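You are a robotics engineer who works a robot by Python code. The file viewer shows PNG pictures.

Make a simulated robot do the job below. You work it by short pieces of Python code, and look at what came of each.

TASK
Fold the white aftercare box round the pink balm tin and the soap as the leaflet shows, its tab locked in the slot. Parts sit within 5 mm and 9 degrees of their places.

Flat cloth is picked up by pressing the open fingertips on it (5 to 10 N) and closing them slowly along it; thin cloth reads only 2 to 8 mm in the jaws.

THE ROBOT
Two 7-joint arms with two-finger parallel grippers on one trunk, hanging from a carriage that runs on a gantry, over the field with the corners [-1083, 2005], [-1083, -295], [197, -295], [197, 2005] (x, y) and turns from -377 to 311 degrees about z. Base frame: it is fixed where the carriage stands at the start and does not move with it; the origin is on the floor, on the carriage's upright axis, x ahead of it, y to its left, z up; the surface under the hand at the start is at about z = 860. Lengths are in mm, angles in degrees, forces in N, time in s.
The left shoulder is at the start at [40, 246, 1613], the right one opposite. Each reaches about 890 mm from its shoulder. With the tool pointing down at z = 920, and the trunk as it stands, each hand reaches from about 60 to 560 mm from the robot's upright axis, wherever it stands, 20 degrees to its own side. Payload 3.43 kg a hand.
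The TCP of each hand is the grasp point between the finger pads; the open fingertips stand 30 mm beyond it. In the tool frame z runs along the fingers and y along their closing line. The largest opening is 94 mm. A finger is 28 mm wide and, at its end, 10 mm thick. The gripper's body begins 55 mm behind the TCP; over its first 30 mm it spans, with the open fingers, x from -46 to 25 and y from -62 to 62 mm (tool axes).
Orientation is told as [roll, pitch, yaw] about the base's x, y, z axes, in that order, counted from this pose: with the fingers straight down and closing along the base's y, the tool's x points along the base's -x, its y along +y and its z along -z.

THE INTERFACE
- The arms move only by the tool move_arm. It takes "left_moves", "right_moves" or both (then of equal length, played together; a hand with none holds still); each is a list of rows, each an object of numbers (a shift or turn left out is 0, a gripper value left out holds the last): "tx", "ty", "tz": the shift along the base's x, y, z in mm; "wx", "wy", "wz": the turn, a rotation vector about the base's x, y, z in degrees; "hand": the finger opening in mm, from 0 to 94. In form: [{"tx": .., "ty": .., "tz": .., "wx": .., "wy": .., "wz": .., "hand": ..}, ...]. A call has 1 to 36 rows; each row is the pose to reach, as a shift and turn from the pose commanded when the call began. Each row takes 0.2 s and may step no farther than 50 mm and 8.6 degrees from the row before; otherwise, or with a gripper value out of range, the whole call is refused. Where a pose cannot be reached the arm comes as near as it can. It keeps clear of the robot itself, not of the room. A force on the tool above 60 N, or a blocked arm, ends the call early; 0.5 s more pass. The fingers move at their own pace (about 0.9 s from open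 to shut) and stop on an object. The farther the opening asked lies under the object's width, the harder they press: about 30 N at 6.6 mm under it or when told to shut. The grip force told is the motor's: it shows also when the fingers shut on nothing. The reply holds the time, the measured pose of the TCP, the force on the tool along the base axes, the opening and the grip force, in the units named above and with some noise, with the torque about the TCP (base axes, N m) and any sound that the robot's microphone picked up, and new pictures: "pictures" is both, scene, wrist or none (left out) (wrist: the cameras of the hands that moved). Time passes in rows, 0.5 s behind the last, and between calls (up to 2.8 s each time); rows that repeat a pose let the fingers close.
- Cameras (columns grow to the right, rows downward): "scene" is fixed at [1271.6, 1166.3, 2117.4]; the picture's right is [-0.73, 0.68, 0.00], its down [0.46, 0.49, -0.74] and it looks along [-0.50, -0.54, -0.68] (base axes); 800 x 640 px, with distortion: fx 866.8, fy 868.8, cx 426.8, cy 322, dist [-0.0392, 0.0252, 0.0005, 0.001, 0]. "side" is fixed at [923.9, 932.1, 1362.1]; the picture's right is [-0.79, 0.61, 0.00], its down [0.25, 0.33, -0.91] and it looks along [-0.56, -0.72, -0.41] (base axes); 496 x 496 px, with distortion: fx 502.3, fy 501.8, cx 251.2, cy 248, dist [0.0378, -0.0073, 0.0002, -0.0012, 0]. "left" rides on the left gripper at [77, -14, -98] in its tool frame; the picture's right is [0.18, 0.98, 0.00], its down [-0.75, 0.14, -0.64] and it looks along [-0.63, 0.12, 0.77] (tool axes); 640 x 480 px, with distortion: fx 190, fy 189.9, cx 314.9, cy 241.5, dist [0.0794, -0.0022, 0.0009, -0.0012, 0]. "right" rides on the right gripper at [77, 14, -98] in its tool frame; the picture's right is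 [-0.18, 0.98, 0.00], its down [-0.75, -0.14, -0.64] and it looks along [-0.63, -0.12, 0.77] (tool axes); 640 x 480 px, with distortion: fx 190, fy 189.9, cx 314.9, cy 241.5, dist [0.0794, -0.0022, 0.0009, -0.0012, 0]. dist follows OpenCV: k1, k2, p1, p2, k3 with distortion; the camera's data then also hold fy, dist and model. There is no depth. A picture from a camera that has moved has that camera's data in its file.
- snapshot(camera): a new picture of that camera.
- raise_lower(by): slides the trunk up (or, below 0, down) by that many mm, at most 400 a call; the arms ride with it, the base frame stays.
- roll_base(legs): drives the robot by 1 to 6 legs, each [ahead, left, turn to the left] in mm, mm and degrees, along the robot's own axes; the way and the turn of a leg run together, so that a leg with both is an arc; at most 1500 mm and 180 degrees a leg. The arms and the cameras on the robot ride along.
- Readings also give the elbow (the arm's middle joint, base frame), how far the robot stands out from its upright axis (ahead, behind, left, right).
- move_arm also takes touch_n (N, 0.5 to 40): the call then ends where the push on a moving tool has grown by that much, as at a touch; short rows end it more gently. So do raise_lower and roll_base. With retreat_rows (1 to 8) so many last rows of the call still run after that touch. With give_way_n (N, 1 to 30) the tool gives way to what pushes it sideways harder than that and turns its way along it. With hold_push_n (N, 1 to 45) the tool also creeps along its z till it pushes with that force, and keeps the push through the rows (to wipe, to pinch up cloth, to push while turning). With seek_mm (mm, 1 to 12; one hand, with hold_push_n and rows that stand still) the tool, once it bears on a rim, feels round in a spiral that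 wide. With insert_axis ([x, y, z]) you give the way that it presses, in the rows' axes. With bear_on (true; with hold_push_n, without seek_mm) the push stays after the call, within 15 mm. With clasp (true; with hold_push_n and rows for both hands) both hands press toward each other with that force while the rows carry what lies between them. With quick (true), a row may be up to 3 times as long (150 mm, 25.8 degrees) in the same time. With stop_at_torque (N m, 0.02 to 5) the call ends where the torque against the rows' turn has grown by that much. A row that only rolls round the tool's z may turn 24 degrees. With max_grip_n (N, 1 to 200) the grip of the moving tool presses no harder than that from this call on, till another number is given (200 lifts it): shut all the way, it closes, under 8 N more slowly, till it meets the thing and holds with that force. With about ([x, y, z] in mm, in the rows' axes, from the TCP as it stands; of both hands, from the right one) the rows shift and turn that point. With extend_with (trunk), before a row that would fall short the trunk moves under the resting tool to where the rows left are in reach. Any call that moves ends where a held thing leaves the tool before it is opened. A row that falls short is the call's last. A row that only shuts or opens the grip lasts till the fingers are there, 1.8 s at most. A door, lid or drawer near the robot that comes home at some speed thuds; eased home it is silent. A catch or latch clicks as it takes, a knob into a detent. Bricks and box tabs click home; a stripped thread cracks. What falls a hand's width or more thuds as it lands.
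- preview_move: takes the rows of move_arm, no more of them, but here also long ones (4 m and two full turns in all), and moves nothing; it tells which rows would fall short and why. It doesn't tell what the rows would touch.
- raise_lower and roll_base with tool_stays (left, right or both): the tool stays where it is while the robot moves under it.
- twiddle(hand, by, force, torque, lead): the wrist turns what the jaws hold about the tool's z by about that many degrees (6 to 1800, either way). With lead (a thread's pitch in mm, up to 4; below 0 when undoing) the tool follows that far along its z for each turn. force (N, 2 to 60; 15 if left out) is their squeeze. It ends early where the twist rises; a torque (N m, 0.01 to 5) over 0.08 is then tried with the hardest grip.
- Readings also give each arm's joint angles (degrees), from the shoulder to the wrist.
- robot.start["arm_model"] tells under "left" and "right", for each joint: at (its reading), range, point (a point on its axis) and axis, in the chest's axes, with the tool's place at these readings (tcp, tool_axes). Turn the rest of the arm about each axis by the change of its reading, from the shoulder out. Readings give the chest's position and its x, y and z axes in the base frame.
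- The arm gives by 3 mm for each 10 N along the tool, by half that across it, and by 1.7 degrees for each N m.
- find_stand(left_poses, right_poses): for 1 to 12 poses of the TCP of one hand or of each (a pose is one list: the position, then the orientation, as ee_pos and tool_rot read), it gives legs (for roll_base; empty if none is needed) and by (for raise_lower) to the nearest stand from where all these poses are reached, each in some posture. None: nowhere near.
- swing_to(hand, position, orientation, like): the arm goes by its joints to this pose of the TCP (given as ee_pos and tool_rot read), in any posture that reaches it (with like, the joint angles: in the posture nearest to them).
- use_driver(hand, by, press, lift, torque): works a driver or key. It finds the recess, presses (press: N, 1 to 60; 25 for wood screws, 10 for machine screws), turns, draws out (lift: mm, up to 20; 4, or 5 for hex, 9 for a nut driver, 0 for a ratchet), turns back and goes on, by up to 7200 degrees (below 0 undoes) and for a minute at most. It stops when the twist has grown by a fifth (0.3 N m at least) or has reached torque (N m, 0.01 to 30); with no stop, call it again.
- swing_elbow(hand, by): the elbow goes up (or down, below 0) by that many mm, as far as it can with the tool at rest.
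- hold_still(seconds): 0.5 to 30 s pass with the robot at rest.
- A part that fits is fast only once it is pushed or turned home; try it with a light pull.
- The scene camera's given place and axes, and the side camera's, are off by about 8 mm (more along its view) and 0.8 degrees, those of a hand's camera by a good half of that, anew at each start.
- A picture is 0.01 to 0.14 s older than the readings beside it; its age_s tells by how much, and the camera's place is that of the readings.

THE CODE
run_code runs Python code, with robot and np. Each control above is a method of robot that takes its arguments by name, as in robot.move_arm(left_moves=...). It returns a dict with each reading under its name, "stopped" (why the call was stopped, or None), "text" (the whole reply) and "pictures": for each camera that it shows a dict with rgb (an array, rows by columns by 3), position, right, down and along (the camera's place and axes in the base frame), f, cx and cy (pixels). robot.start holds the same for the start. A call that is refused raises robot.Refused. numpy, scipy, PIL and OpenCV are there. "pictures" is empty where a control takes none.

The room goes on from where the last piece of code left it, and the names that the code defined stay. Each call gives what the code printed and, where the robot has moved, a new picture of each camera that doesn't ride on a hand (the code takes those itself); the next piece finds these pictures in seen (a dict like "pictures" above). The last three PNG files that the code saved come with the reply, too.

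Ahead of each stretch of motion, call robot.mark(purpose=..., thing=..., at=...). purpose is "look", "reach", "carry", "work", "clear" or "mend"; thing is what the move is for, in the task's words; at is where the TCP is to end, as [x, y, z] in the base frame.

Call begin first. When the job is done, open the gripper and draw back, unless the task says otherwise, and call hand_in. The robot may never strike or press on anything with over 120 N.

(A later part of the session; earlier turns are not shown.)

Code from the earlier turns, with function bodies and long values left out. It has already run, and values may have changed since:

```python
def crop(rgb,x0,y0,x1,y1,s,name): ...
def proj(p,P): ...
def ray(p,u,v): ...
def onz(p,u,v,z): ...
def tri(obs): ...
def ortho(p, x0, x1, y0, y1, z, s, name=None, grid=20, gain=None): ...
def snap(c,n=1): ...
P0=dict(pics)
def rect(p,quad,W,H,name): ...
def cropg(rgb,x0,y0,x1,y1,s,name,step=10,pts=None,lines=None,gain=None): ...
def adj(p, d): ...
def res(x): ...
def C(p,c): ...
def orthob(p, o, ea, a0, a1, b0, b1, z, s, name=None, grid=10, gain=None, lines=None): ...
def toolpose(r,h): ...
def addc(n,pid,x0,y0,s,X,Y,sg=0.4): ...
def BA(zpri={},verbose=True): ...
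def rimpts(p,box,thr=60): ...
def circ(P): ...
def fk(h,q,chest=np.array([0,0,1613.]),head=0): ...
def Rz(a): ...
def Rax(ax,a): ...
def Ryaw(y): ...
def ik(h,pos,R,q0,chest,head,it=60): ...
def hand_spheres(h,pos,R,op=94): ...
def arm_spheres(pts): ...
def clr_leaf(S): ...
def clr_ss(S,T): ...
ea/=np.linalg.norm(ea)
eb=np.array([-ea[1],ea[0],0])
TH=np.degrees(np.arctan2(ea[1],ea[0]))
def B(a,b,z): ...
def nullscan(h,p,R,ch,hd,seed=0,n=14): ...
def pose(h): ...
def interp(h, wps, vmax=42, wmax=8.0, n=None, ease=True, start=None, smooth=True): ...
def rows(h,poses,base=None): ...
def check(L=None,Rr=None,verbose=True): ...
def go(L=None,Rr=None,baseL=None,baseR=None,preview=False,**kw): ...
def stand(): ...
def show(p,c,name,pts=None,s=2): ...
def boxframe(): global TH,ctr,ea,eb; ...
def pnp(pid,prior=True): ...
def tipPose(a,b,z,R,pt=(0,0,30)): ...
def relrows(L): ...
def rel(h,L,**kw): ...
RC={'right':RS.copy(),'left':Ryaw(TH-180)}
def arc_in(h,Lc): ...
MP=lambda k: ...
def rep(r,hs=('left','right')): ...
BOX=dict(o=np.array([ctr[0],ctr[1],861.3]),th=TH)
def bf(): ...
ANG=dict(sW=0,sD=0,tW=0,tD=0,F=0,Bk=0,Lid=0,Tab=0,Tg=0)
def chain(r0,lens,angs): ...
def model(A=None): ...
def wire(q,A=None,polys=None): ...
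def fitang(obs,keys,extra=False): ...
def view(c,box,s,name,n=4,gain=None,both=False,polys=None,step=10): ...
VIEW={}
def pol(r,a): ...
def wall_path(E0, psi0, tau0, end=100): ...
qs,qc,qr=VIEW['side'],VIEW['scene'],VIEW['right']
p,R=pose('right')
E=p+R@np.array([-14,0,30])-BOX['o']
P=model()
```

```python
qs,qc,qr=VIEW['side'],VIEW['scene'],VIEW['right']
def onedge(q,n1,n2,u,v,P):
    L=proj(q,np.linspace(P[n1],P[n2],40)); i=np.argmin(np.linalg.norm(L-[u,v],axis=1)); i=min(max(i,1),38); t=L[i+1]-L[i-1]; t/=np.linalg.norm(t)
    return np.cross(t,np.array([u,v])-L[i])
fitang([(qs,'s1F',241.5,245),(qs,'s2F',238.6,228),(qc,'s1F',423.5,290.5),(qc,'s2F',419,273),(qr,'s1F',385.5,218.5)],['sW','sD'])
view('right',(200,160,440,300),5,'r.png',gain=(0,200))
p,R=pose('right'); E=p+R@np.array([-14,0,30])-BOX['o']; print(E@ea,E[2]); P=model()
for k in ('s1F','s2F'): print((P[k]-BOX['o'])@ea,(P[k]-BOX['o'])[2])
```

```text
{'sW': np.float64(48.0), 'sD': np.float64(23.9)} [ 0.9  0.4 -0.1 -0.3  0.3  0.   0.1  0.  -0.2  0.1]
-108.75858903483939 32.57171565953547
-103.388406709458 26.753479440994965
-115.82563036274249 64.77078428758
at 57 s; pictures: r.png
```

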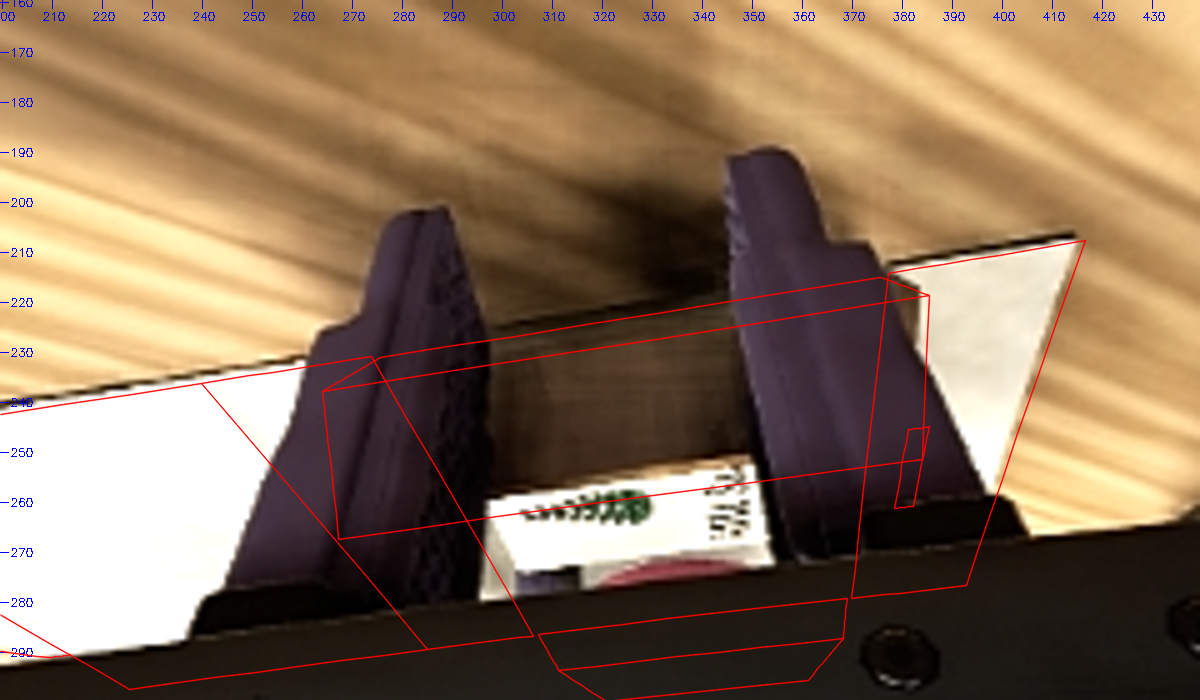

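```python
r=rel('right',[(-7,0,-3),(-15,0,-7),(-18,0,-8),(-18,0,-8),(-18,0,-8)])
ANG.update(sW=45,sD=22)
view('side',(190,200,280,290),8,'s.png',both=True); view('right',(200,160,440,300),5,'r.png',gain=(0,200),both=False); view('scene',(370,250,450,330),8,'c.png',both=True)
```

```text
t 57.6 stopped: None
 left: pos[442.9 138.4 890.7] rot[-0.1, 0.1, -141.4] tip_abz[39.3 -1.2  0.7] Fm_abz[-1.18  3.09 20.9 ] T[0.01, 0.11, -0.07] open 74.5 grip 0.1 q[3, 7, -44, 76, -23, -72, -106]
 right: pos[295.8  20.9 910.5] rot[0.2, -14.9, 38.7] tip_abz[-141.3   -0.4   21.5] Fm_abz[-0.15  0.03  0.05] T[0.0, -0.03, 0.02] open 40.1 grip 0.1 q[11, 21, -103, 94, 27, -70, 68]
at 58 s; pictures: scene, side, s.png, r.png, c.png
```

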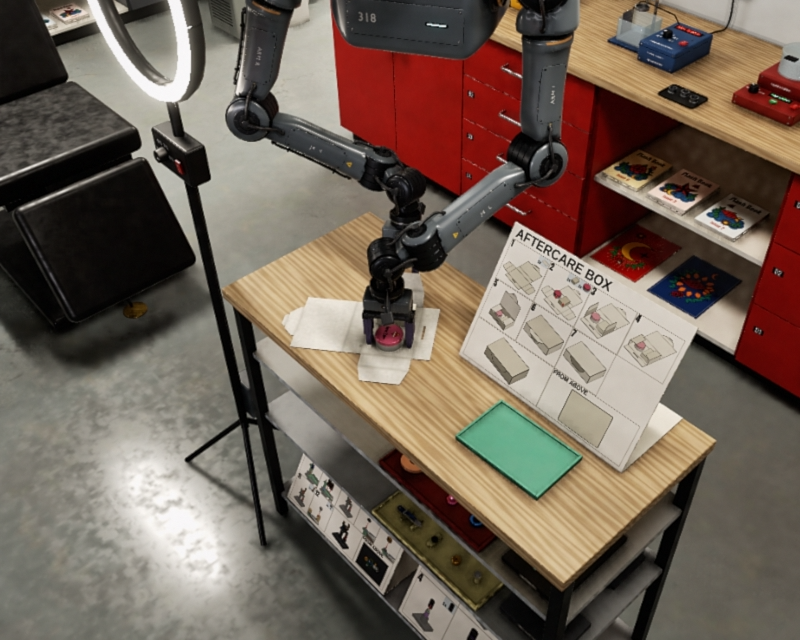

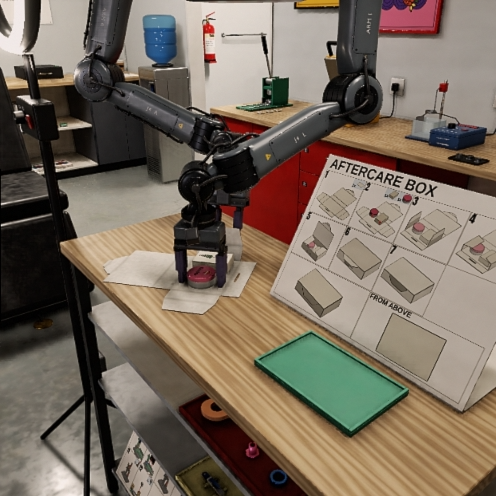

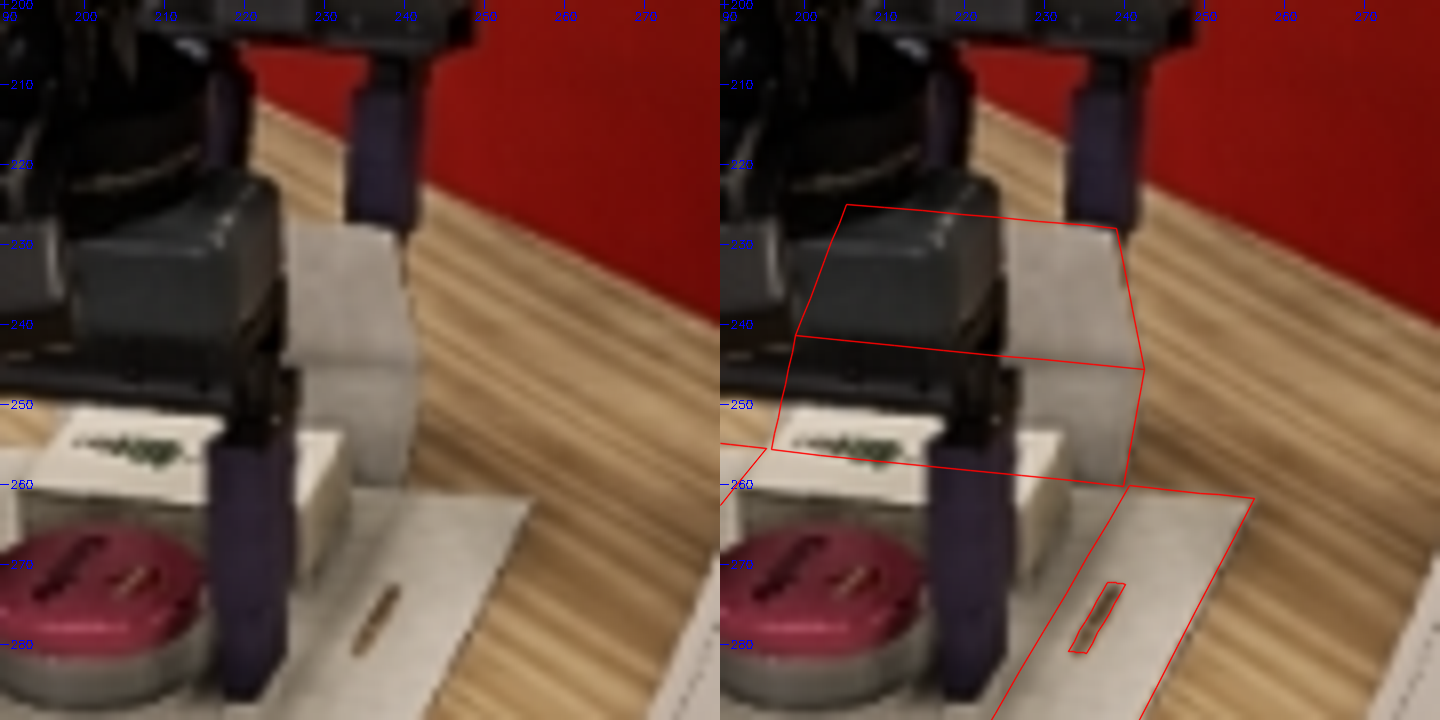

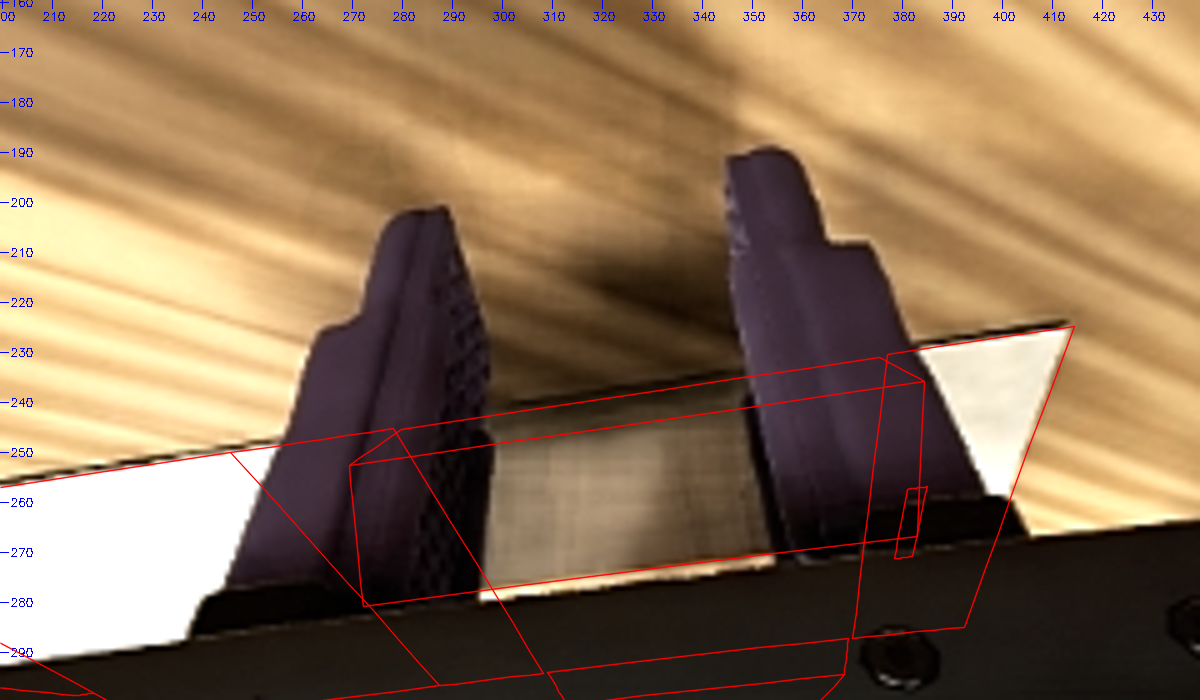

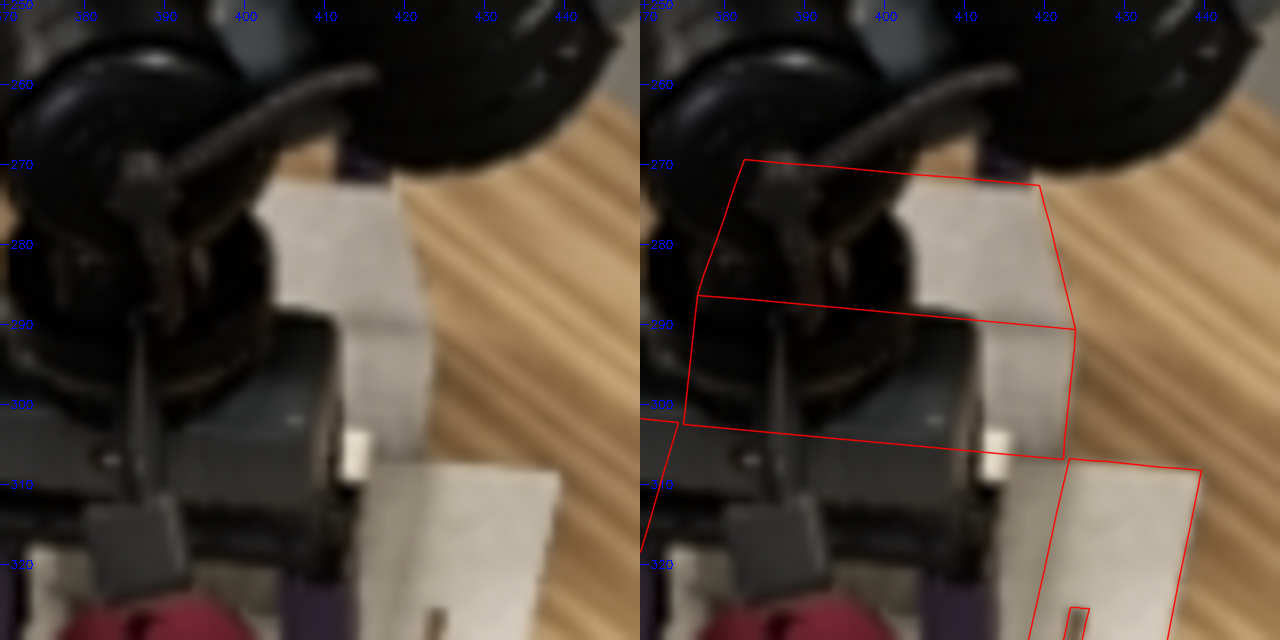

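```python
def Ew(th):
    if th<=75: return pol(36,th)+pol(1.3,th-90)+[0,1.3]-pol(6,75)
    return pol(30,th)+pol(1.3,th-90)+[0,1.3]
ER=np.array([48.1,25.1])
def mvE(h,Ecur,Es,hold=0,**kw):
    sg=-1 if h=='right' else 1
    seq=[(sg*(E[0]-Ecur[0]),0,E[1]-Ecur[1]) for E in Es]; seq+=[seq[-1]]*hold
    rel(h,seq,**kw); return np.array(Es[-1],float)
robot.mark(purpose='work',thing='soap-side wall of the box',at=[float(x) for x in B(-85,0,54)])
ER=mvE('right',ER,[(37,22),Ew(47),Ew(62),Ew(78),Ew(94),Ew(108),Ew(118)],hold=4)
for i in range(3):
    r=robot.hold_still(seconds=2); rep(r,['right'])
ANG.update(sW=118,sD=22)
view('side',(190,200,280,290),8,'s.png',both=True); view('right',(200,160,440,300),5,'r.png',gain=(0,200),both=False)
```

```text
t 59.9 stopped: None
 left: pos[442.9 138.4 890.7] rot[0.0, 0.2, -141.2] tip_abz[39.4 -1.3  0.7] Fm_abz[-0.66  3.19 20.86] T[0.02, 0.09, -0.06] open 74.5 grip 0.1 q[3, 7, -44, 76, -23, -72, -106]
 right: pos[343.3  59.6 914. ] rot[0.2, -14.8, 38.8] tip_abz[-80.1  -0.   25. ] Fm_abz[-1.06  0.1   0.51] T[-0.01, 0.03, -0.01] open 40.1 grip 0.0 q[9, 20, -90, 93, 17, -70, 65]
t 61.9 stopped: None
 right: pos[343.4  59.5 914. ] rot[0.2, -14.8, 38.8] tip_abz[-80.1  -0.2  25. ] Fm_abz[-0.87 -0.04  0.4 ] T[-0.01, 0.0, -0.02] open 40.1 grip 0.1 q[9, 20, -90, 93, 17, -70, 65]
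t 63.9 stopped: None
 right: pos[343.4  59.5 914. ] rot[0.2, -14.8, 38.8] tip_abz[-80.1  -0.2  25. ] Fm_abz[-0.63  0.27  0.29] T[-0.01, -0.02, 0.0] open 40.1 grip 0.0 q[9, 20, -90, 93, 17, -70, 65]
t 65.9 stopped: None
 right: pos[343.4  59.5 913.9] rot[0.2, -14.8, 38.8] tip_abz[-80.1  -0.2  24.9] Fm_abz[-0.63  0.    0.21] T[-0.02, 0.02, 0.02] open 40.1 grip 0.0 q[9, 20, -90, 93, 17, -70, 65]
at 66 s; pictures: scene, side, s.png, r.png
```

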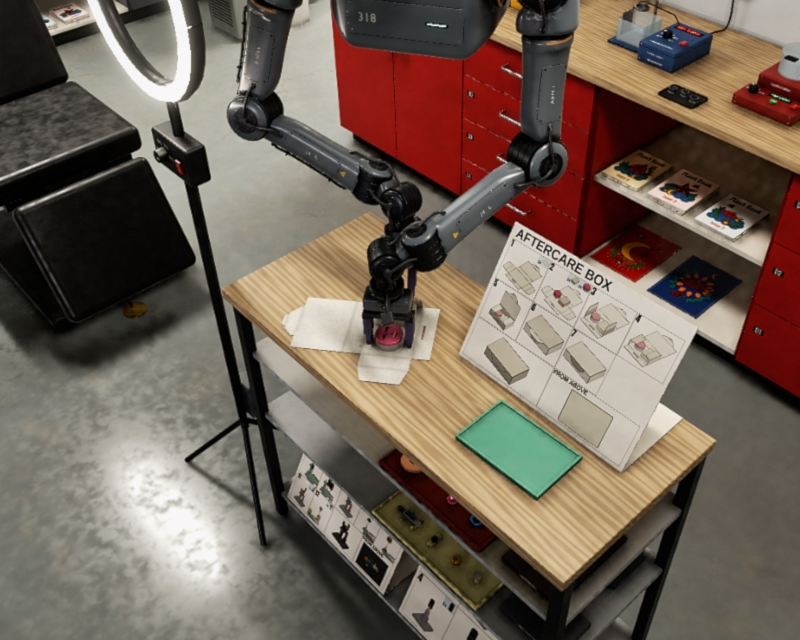

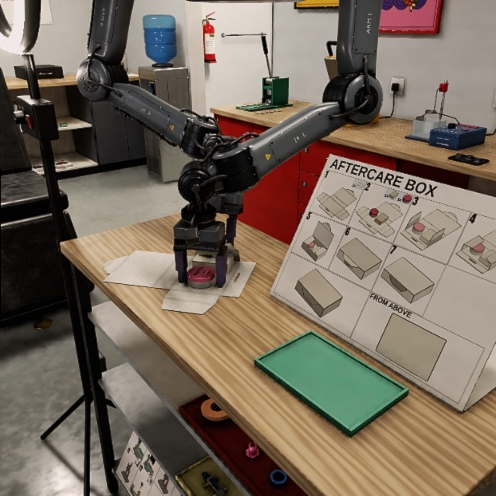

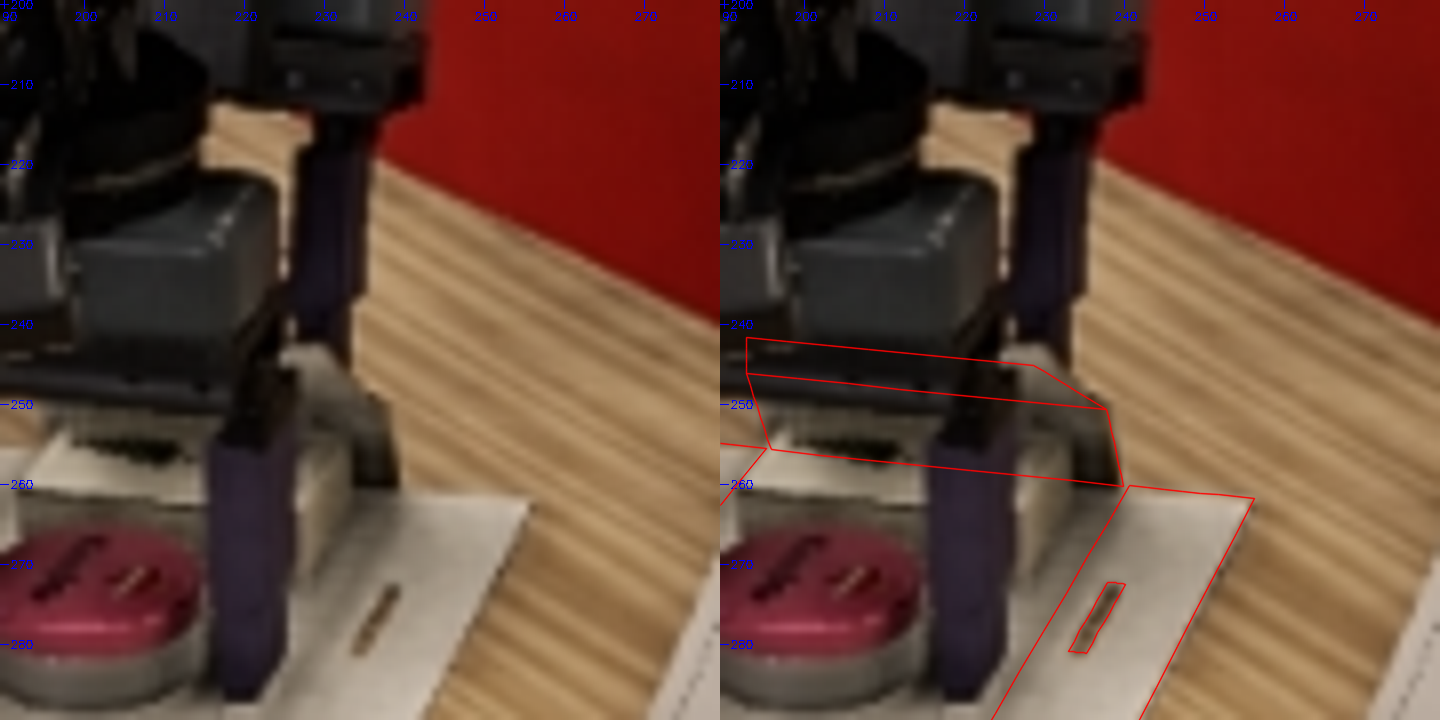

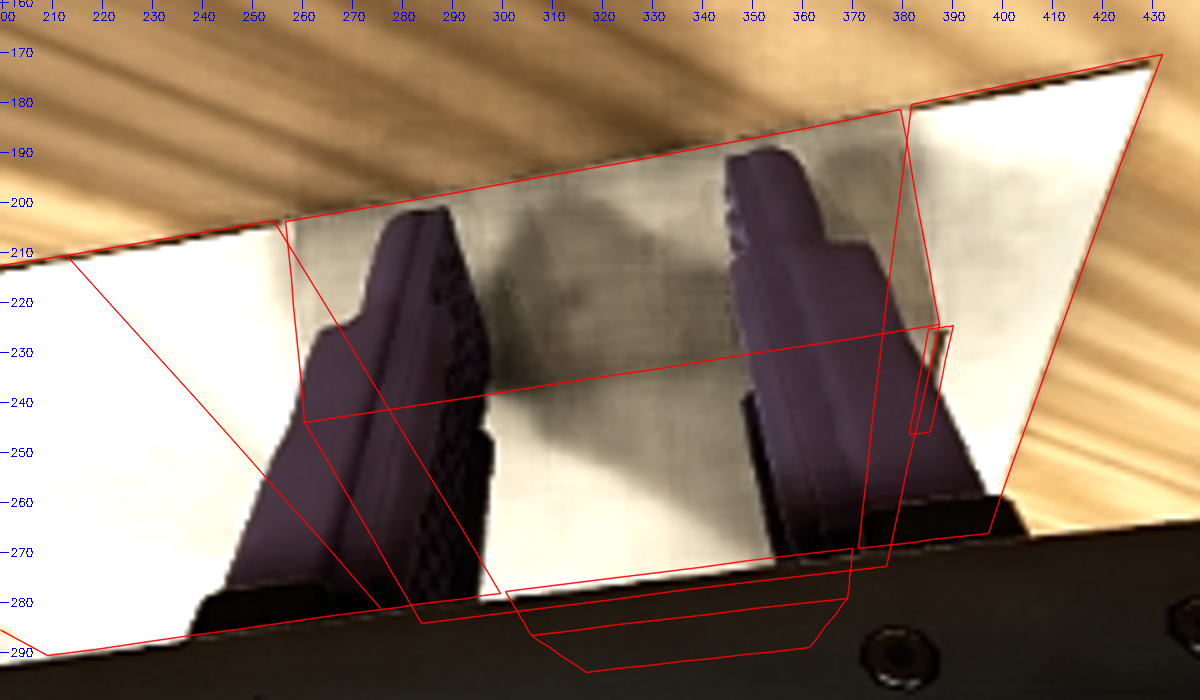

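```python
r=robot.hold_still(seconds=5); rep(r,['right'])
robot.mark(purpose='clear',thing='soap-side wall of the box',at=[float(x) for x in B(-125,0,62)])
ER=mvE('right',ER,[(-6,31),(4,32),(16,33),(26,33)],hold=2)
ANG.update(sW=80,sD=20)
view('side',(190,200,280,290),8,'s.png',both=True); view('right',(200,160,440,300),5,'r.png',gain=(0,200),both=False); view('scene',(370,250,450,330),8,'c.png',both=True)
```

```text
t 70.9 stopped: None
 right: pos[343.5  59.5 913.9] rot[0.2, -14.8, 38.8] tip_abz[-80.   -0.2  24.9] Fm_abz[-0.74  0.1   0.28] T[0.02, 0.01, -0.01] open 40.1 grip 0.1 q[9, 20, -90, 93, 17, -70, 65]
t 72.2 stopped: None
 left: pos[443.2 138.3 890.7] rot[0.0, 0.2, -141.2] tip_abz[39.5 -1.5  0.7] Fm_abz[-0.89  2.29 20.65] T[0.0, 0.09, 0.0] open 74.5 grip 0.1 q[3, 7, -44, 76, -23, -72, -106]
 right: pos[312.1  34.2 919. ] rot[0.2, -14.9, 38.7] tip_abz[-120.3   -0.3   30. ] Fm_abz[0.19 0.41 0.31] T[0.02, 0.0, 0.0] open 40.1 grip 0.0 q[11, 22, -99, 96, 23, -71, 68]
at 72 s; pictures: scene, side, s.png, r.png, c.png
```

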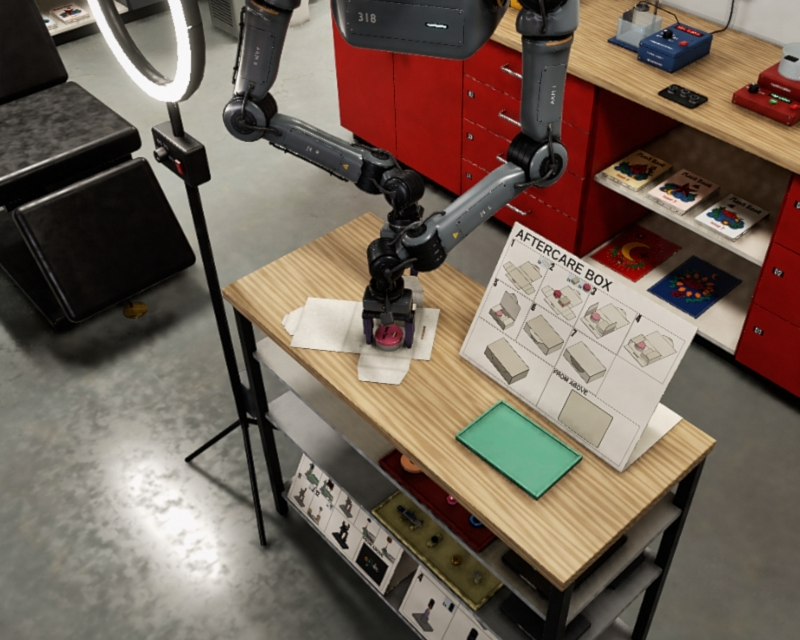

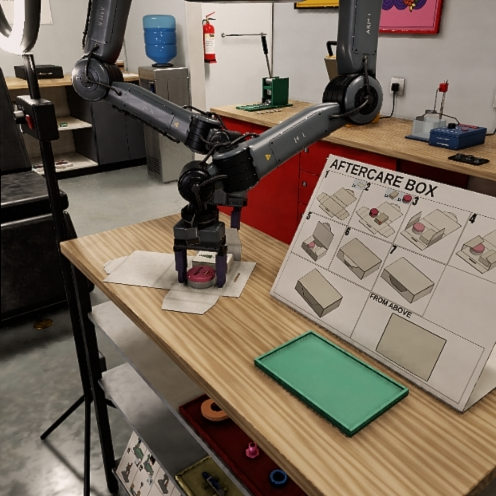

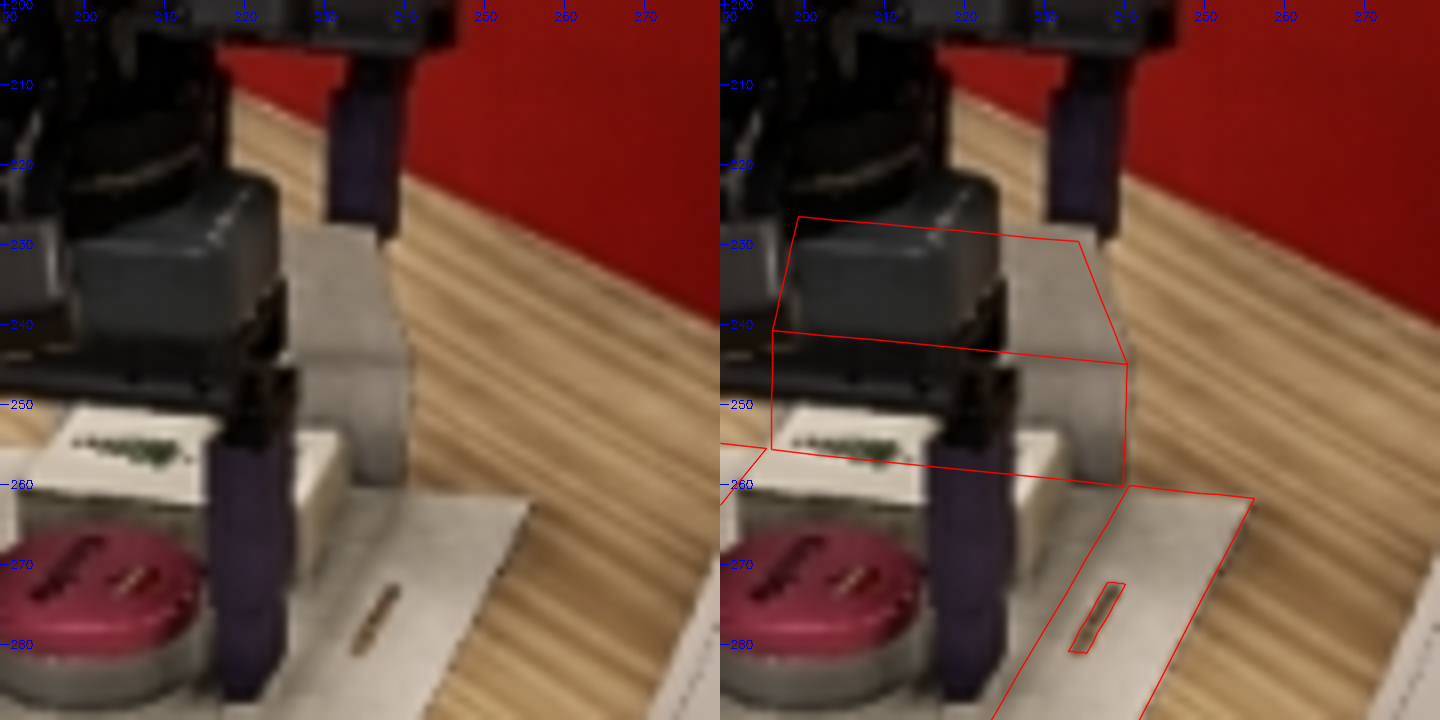

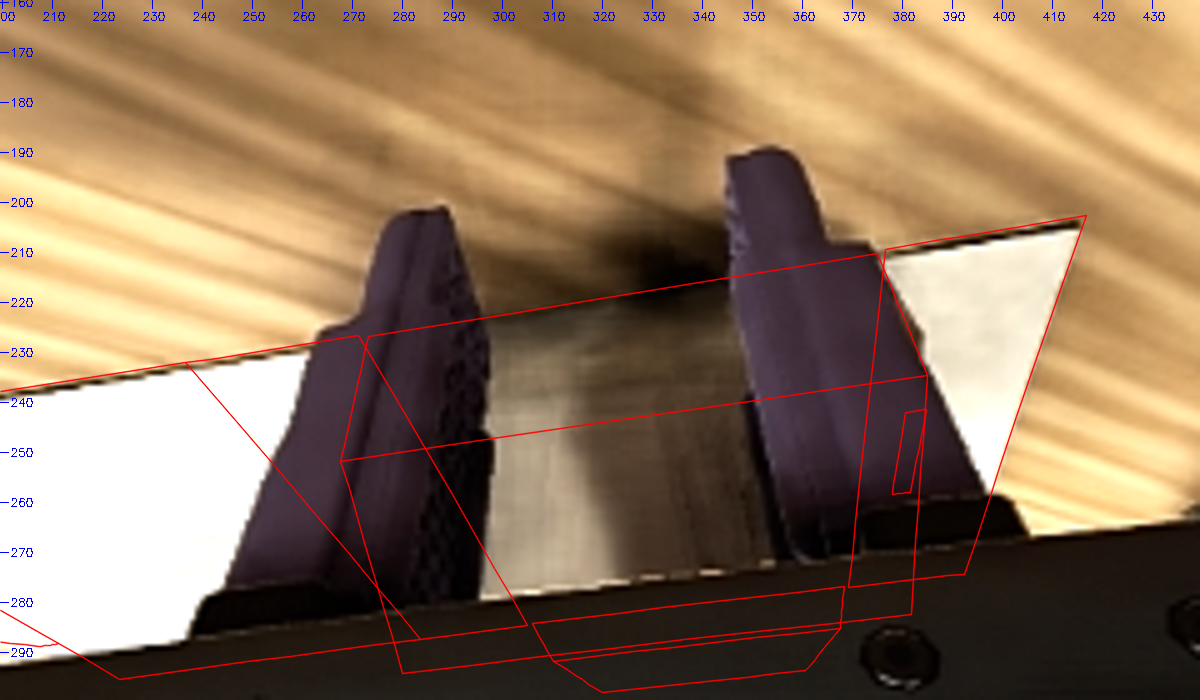

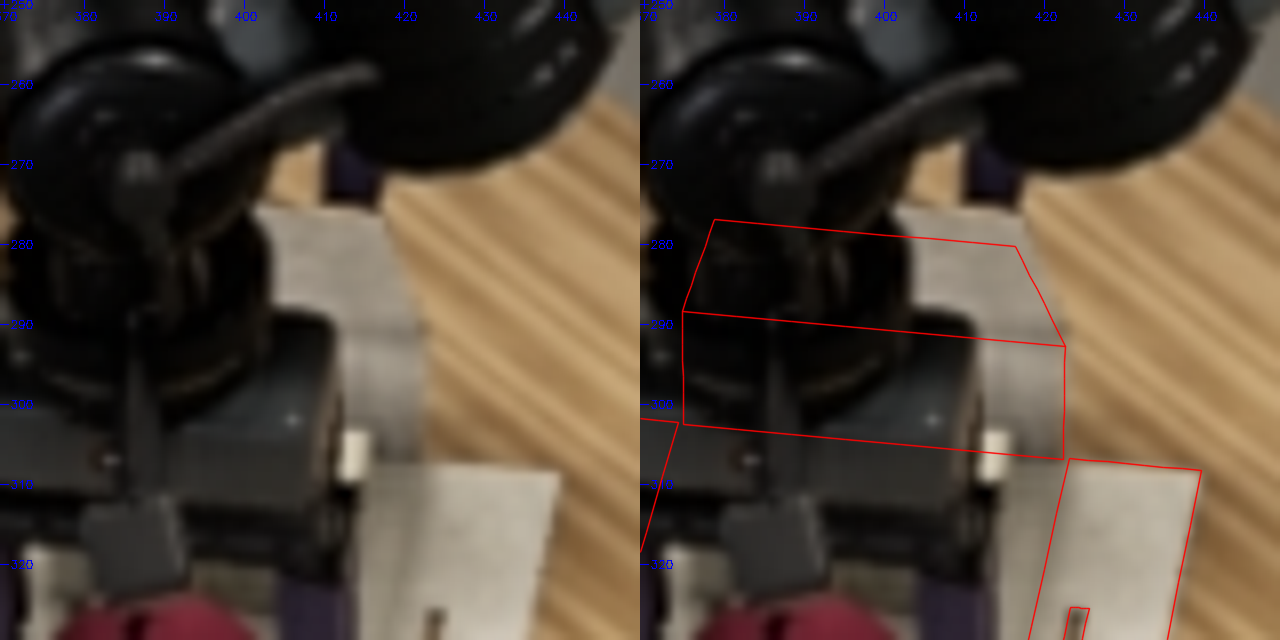

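```python
qs,qc,qr=VIEW['side'],VIEW['scene'],VIEW['right']
fitang([(qs,'s1F',240.8,244.3),(qs,'s2F',236.3,228),(qc,'s1F',422.8,290.7),(qc,'s2F',417.2,275.8),(qr,'s1F',385,225.8)],['sW','sD'])
view('right',(200,160,440,300),5,'r.png',gain=(0,200))
```

```text
{'sW': np.float64(65.7), 'sD': np.float64(22.2)} [ 0.5  0.3 -0.1 -0.3  0.4  0.4  0.4  0.2  0.3  0. ]
at 72 s; pictures: r.png
```

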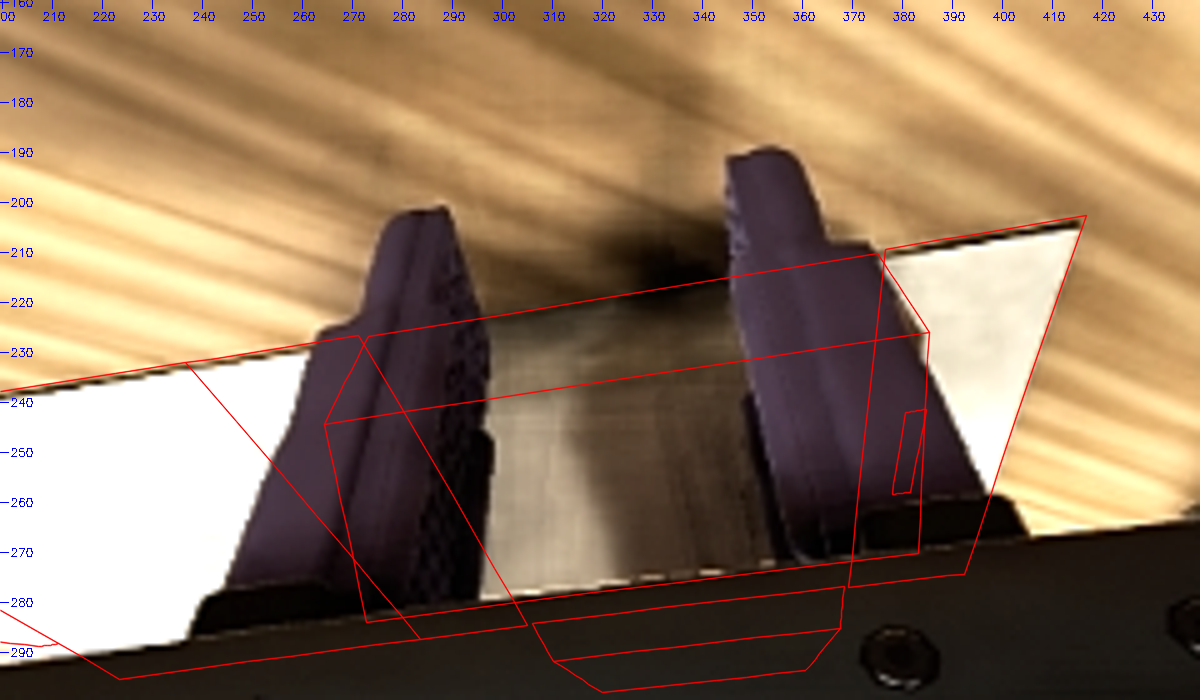

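```python
ctr=BOX['o'].copy()
p,R=pose('left'); RT=Rax(eb,-1.0)@Ryaw(TH-180); print('tool z',RT[:,2]@ea)
L=interp('left',[(p+[0,0,38],R,74),(B(110,0,66),RT,44),(tipPose(160,0,10,RT,(-14,0,30)),RT,40)],vmax=32)
p,R=pose('right')
Rr=interp('right',[(B(-125,0,118),Rax(eb,-10)@Ryaw(TH)),(B(-75,0,120),Rax(eb,-4)@Ryaw(TH)),(B(-36,0,92),Ryaw(TH)),(B(-34,0,60),Ryaw(TH))],vmax=32)
n=max(len(L),len(Rr)); print(len(L),len(Rr))
print(np.round([[ (x[0]+30*x[1][:,2]-B(0,0,0))@v for v in (ea,[0,0,1])] for x in Rr]).tolist())
print(np.round([[ (x[0]+30*x[1][:,2]-B(0,0,0))@v for v in (ea,[0,0,1])] for x in L]).tolist())
check(L,Rr)
```

```text
tool z 0.01745240643728351
8 8
[[-122.0, 53.0], [-121.0, 83.0], [-113.0, 89.0], [-81.0, 90.0], [-53.0, 83.0], [-36.0, 61.0], [-34.0, 41.0], [-34.0, 30.0]]
[[38.0, 21.0], [38.0, 39.0], [59.0, 38.0], [94.0, 37.0], [122.0, 34.0], [147.0, 25.0], [166.0, 15.0], [174.0, 10.0]]
rows 8 clear leafL/leafR/arms [ 34. 130.  27.] ikerr 0.0 margin 22 q {'left': [19.0, -1.0, -35.0, 55.0, -26.0, -68.0, -114.0], 'right': [-6.0, 7.0, -52.0, 88.0, 1.0, -78.0, 43.0]}
at 72 s; pictures: none, as the robot has not moved
```

```python
robot.mark(purpose='reach',thing='tin-side wall of the box',at=[float(x) for x in L[-1][0]])
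r=go(L,Rr); RC['left']=RT; RC['right']=Ryaw(TH)
robot.mark(purpose='work',thing='soap, to hold the box down',at=[float(x) for x in B(-34,0,53)])
r=robot.move_arm(right_moves=[{}]*6,hold_push_n=22,bear_on=True); rep(r)
view('left',(200,140,440,300),5,'l.png'); view('right',(140,60,500,300),3.5,'r.png')
```

```text
t 75.0 stopped: None
 left: pos[545.9 225.  894.9] rot[-0.3, 0.5, -141.4] tip_abz[172.6   3.    4.9] F_abz[ 0.53 -0.3   0.1 ] T[-0.01, 0.01, 0.01] open 40.2 grip 0.1 q[20, 0, -36, 52, -28, -66, -112]
 right: pos[388.2  94.7 916.8] rot[-0.1, 0.0, 39.3] tip_abz[-32.3   0.3  26.8] F_abz[ 0.14  0.02 -0.1 ] T[-0.04, -0.01, 0.02] open 40.1 grip 0.0 q[-6, 7, -52, 87, 2, -78, 42]
["left joints allow a turn about the tool's z of: [160.0, -80.0]", "right joints allow a turn about the tool's z of: [110.0, -350.0]"]
t 76.3 stopped: None
 left: pos[545.9 221.9 894.1] rot[-0.3, 0.5, -141.4] tip_abz[170.6   0.6   4.1] Fm_abz[-0.18 -0.19  0.1 ] T[0.0, 0.04, 0.04] open 40.2 grip 0.0 q[20, 0, -36, 52, -28, -66, -112]
 right: pos[388.6  94.6 915. ] rot[0.0, 0.0, 39.3] tip_abz[-32.  -0.  25.] Fm_abz[-4.5  -3.5  18.09] T[-0.01, 0.06, 0.0] open 40.2 grip 0.2 q[-6, 6, -52, 86, 2, -78, 42]
at 76 s; pictures: scene, side, l.png, r.png
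```

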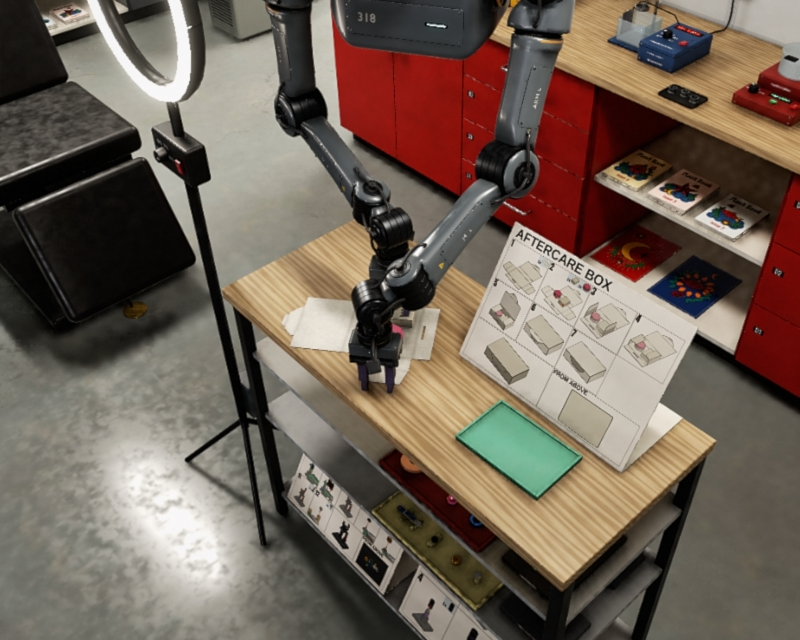

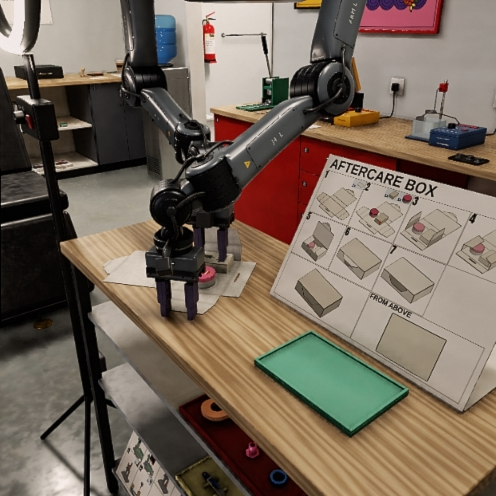

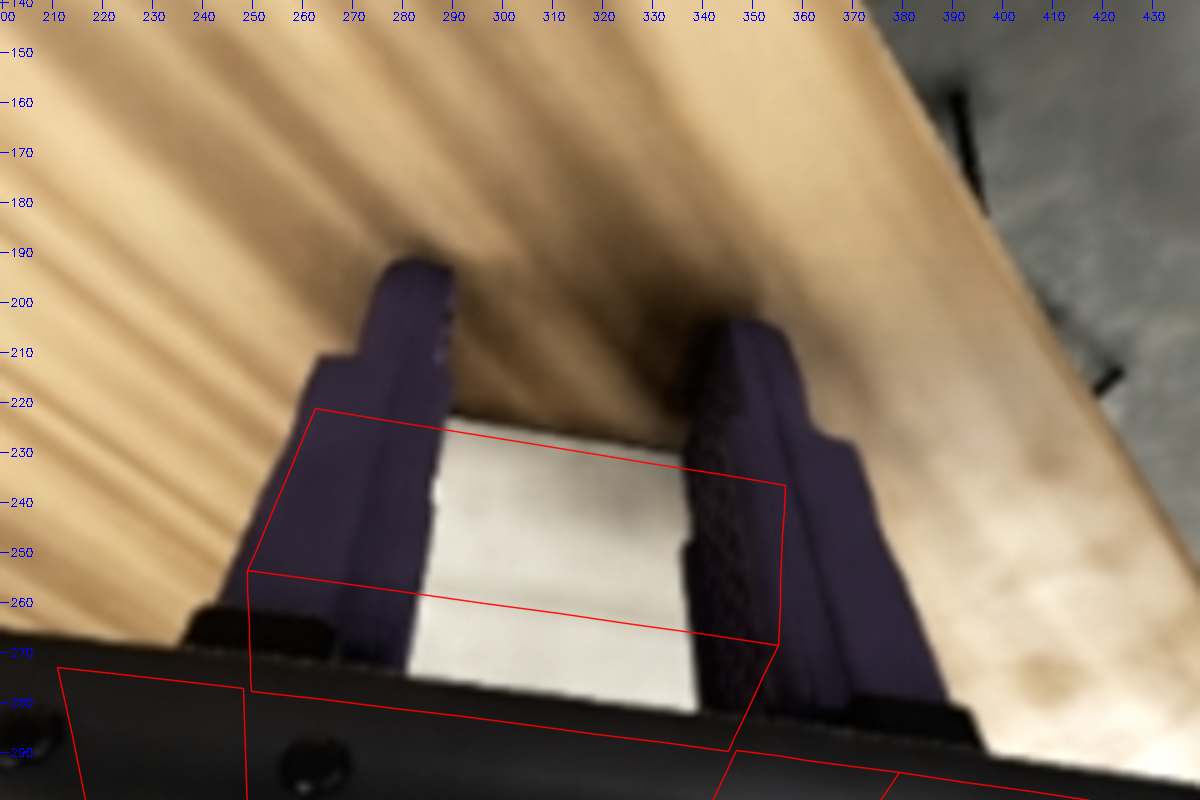

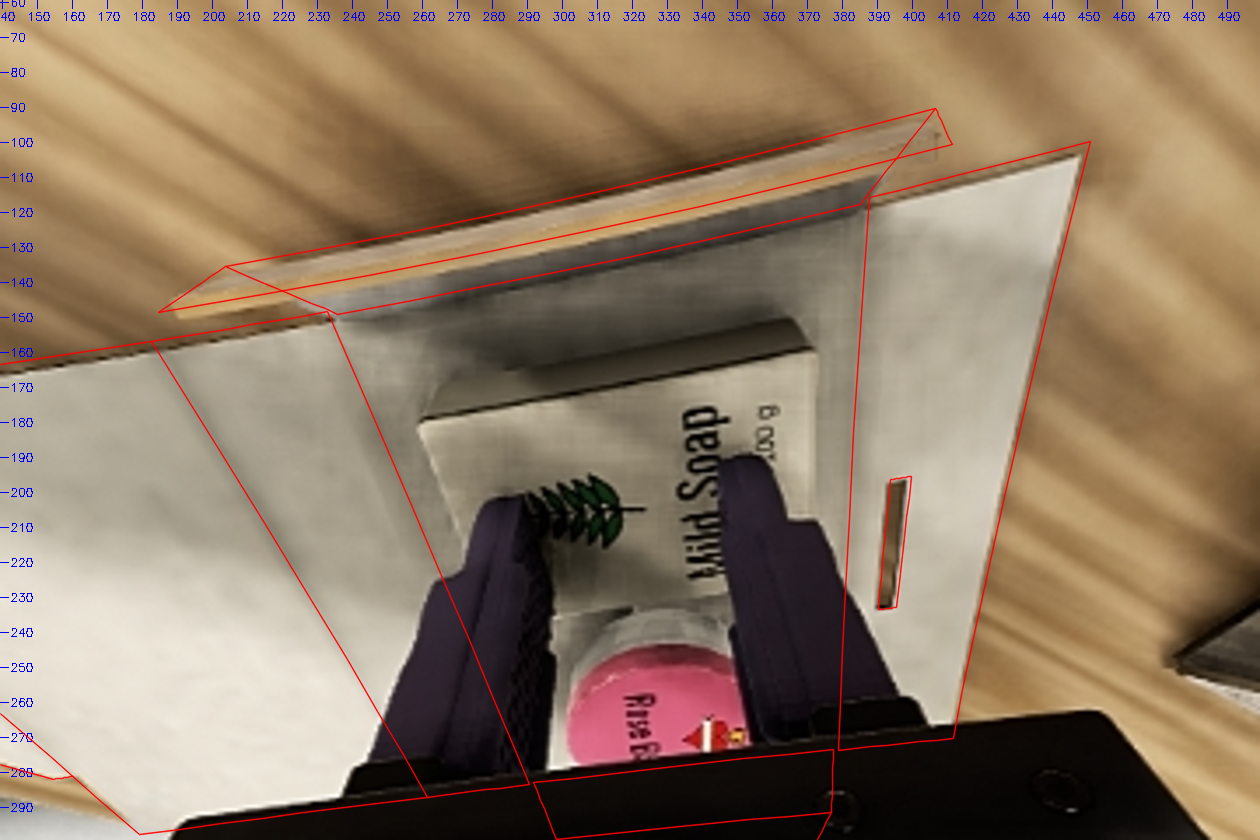

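```python
CAMT={}
for h in ('left','right'):
    pos,R=toolpose(robot.start,h); q=C(P0[h],h); t=dict(q)
    t['position']=R.T@(q['position']-pos)
    for k in('right','down','along'): t[k]=R.T@q[k]
    CAMT[h]=t
print(proj(CAMT['left'],np.array([[-14,-20,30],[-14,20,30],[14,-20,30],[14,20,30.]])))
for z in (30+2.8,30+4):
    print([onz(CAMT['left'],u,v,z).round(1) for u,v in [(291,223.3),(335,230.6)]])
print([onz(CAMT['right'],u,v,28.7).round(1) for u,v in [(298,230.5),(346,223.2)]],'(right hand, at first touch)')
cropg(VIEW['left']['rgb'],275,185,355,245,14,'l.png',step=5,gain=(0,200))
```

```text
[[287.10016826 224.00979657]
 [334.03713528 231.64620523]
 [290.76816457 192.94850804]
 [343.51829699 202.60605484]]
[array([-14.6, -17. ,  32.8]), array([-14.7,  21.3,  32.8])]
[array([-15.5, -17. ,  34. ]), array([-15.6,  21.6,  34. ])]
[array([-12.9, -20.2,  28.7]), array([-13. ,  19.3,  28.7])] (right hand, at first touch)
at 76 s; pictures: l.png
```

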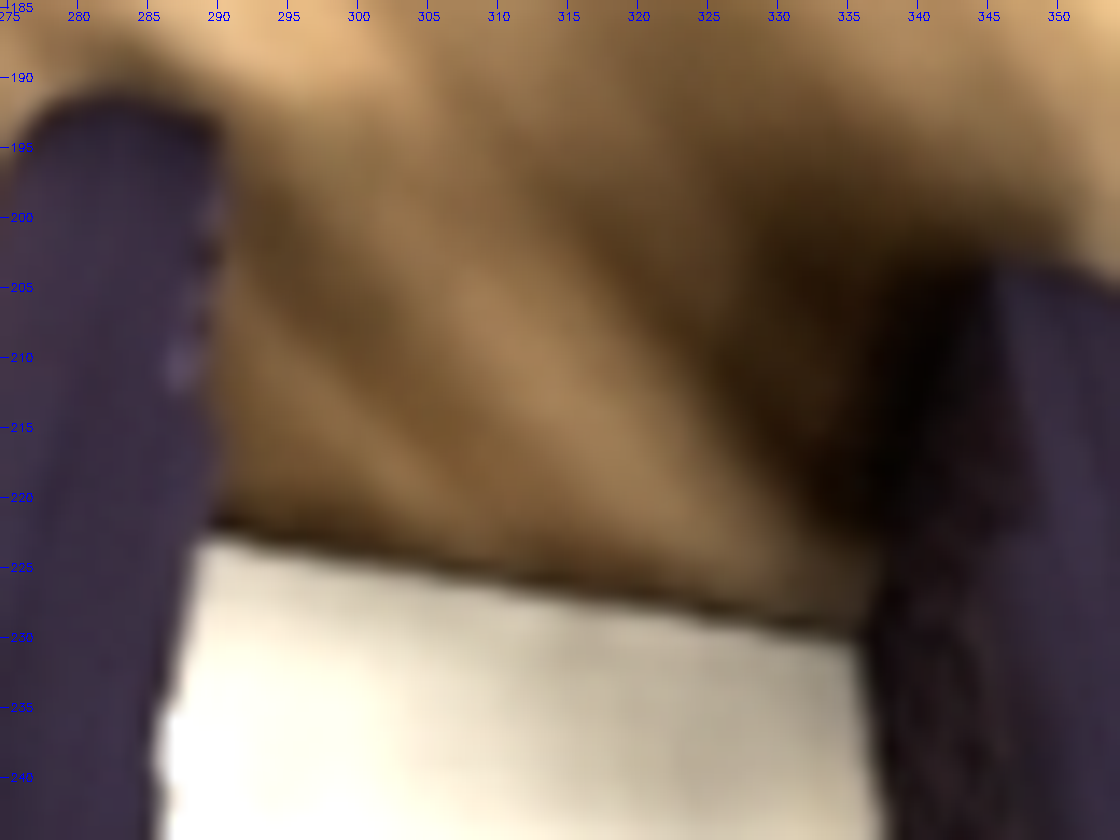

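```python
r=rel('left',[(1,0,-z) for z in (1.5,3,4,5,6,7,8)],touch_n=2.5)
PL=snap('left',3); print('gap check'); cropg(PL['rgb'],275,195,355,245,12,'l.png',step=5,gain=(0,200))
r=rel('left',[(-a,0,0.1) for a in (1,1.8,2.6,3.3,4,4.7,5.4,6.1,6.8,7.5)],touch_n=4.5)
PL=snap('left',3); cropg(PL['rgb'],275,195,355,245,12,'l2.png',step=5,gain=(0,200))
```

```text
t 77.7 stopped: stopped in row 4 (left hand): the force on the tool changed by as much
 left: pos[548.  223.4 890.5] rot[-0.2, 0.4, -141.4] tip_abz[173.1   0.4   0.5] F_abz[-2.    0.07  1.5 ] T[-0.07, 0.04, -0.03] open 40.2 grip 0.1 q[20, -1, -35, 51, -25, -66, -115]
 right: pos[388.6  94.6 915. ] rot[0.0, 0.0, 39.3] tip_abz[-32.  -0.  25.] F_abz[-5.2  -4.54 21.6 ] T[-0.02, 0.09, 0.01] open 40.2 grip 0.0 q[-6, 6, -52, 86, 2, -78, 42]
gap check
t 79.8 stopped: stopped in row 8 (left hand): the force on the tool changed by as much
 left: pos[545.3 221.3 891.1] rot[-0.1, 0.6, -141.1] tip_abz[169.8   0.4   1.1] F_abz[1.55 0.17 0.5 ] T[-0.01, 0.01, 0.04] open 40.5 grip 0.2 q[19, -1, -35, 52, -25, -66, -114]
 right: pos[388.6  94.7 915. ] rot[0.0, 0.0, 39.3] tip_abz[-31.9   0.1  25. ] F_abz[-6.04 -4.63 20.8 ] T[-0.02, 0.09, 0.01] open 40.2 grip 0.0 q[-6, 6, -52, 86, 2, -78, 42]
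at 80 s; pictures: scene, side, l.png, l2.png
```

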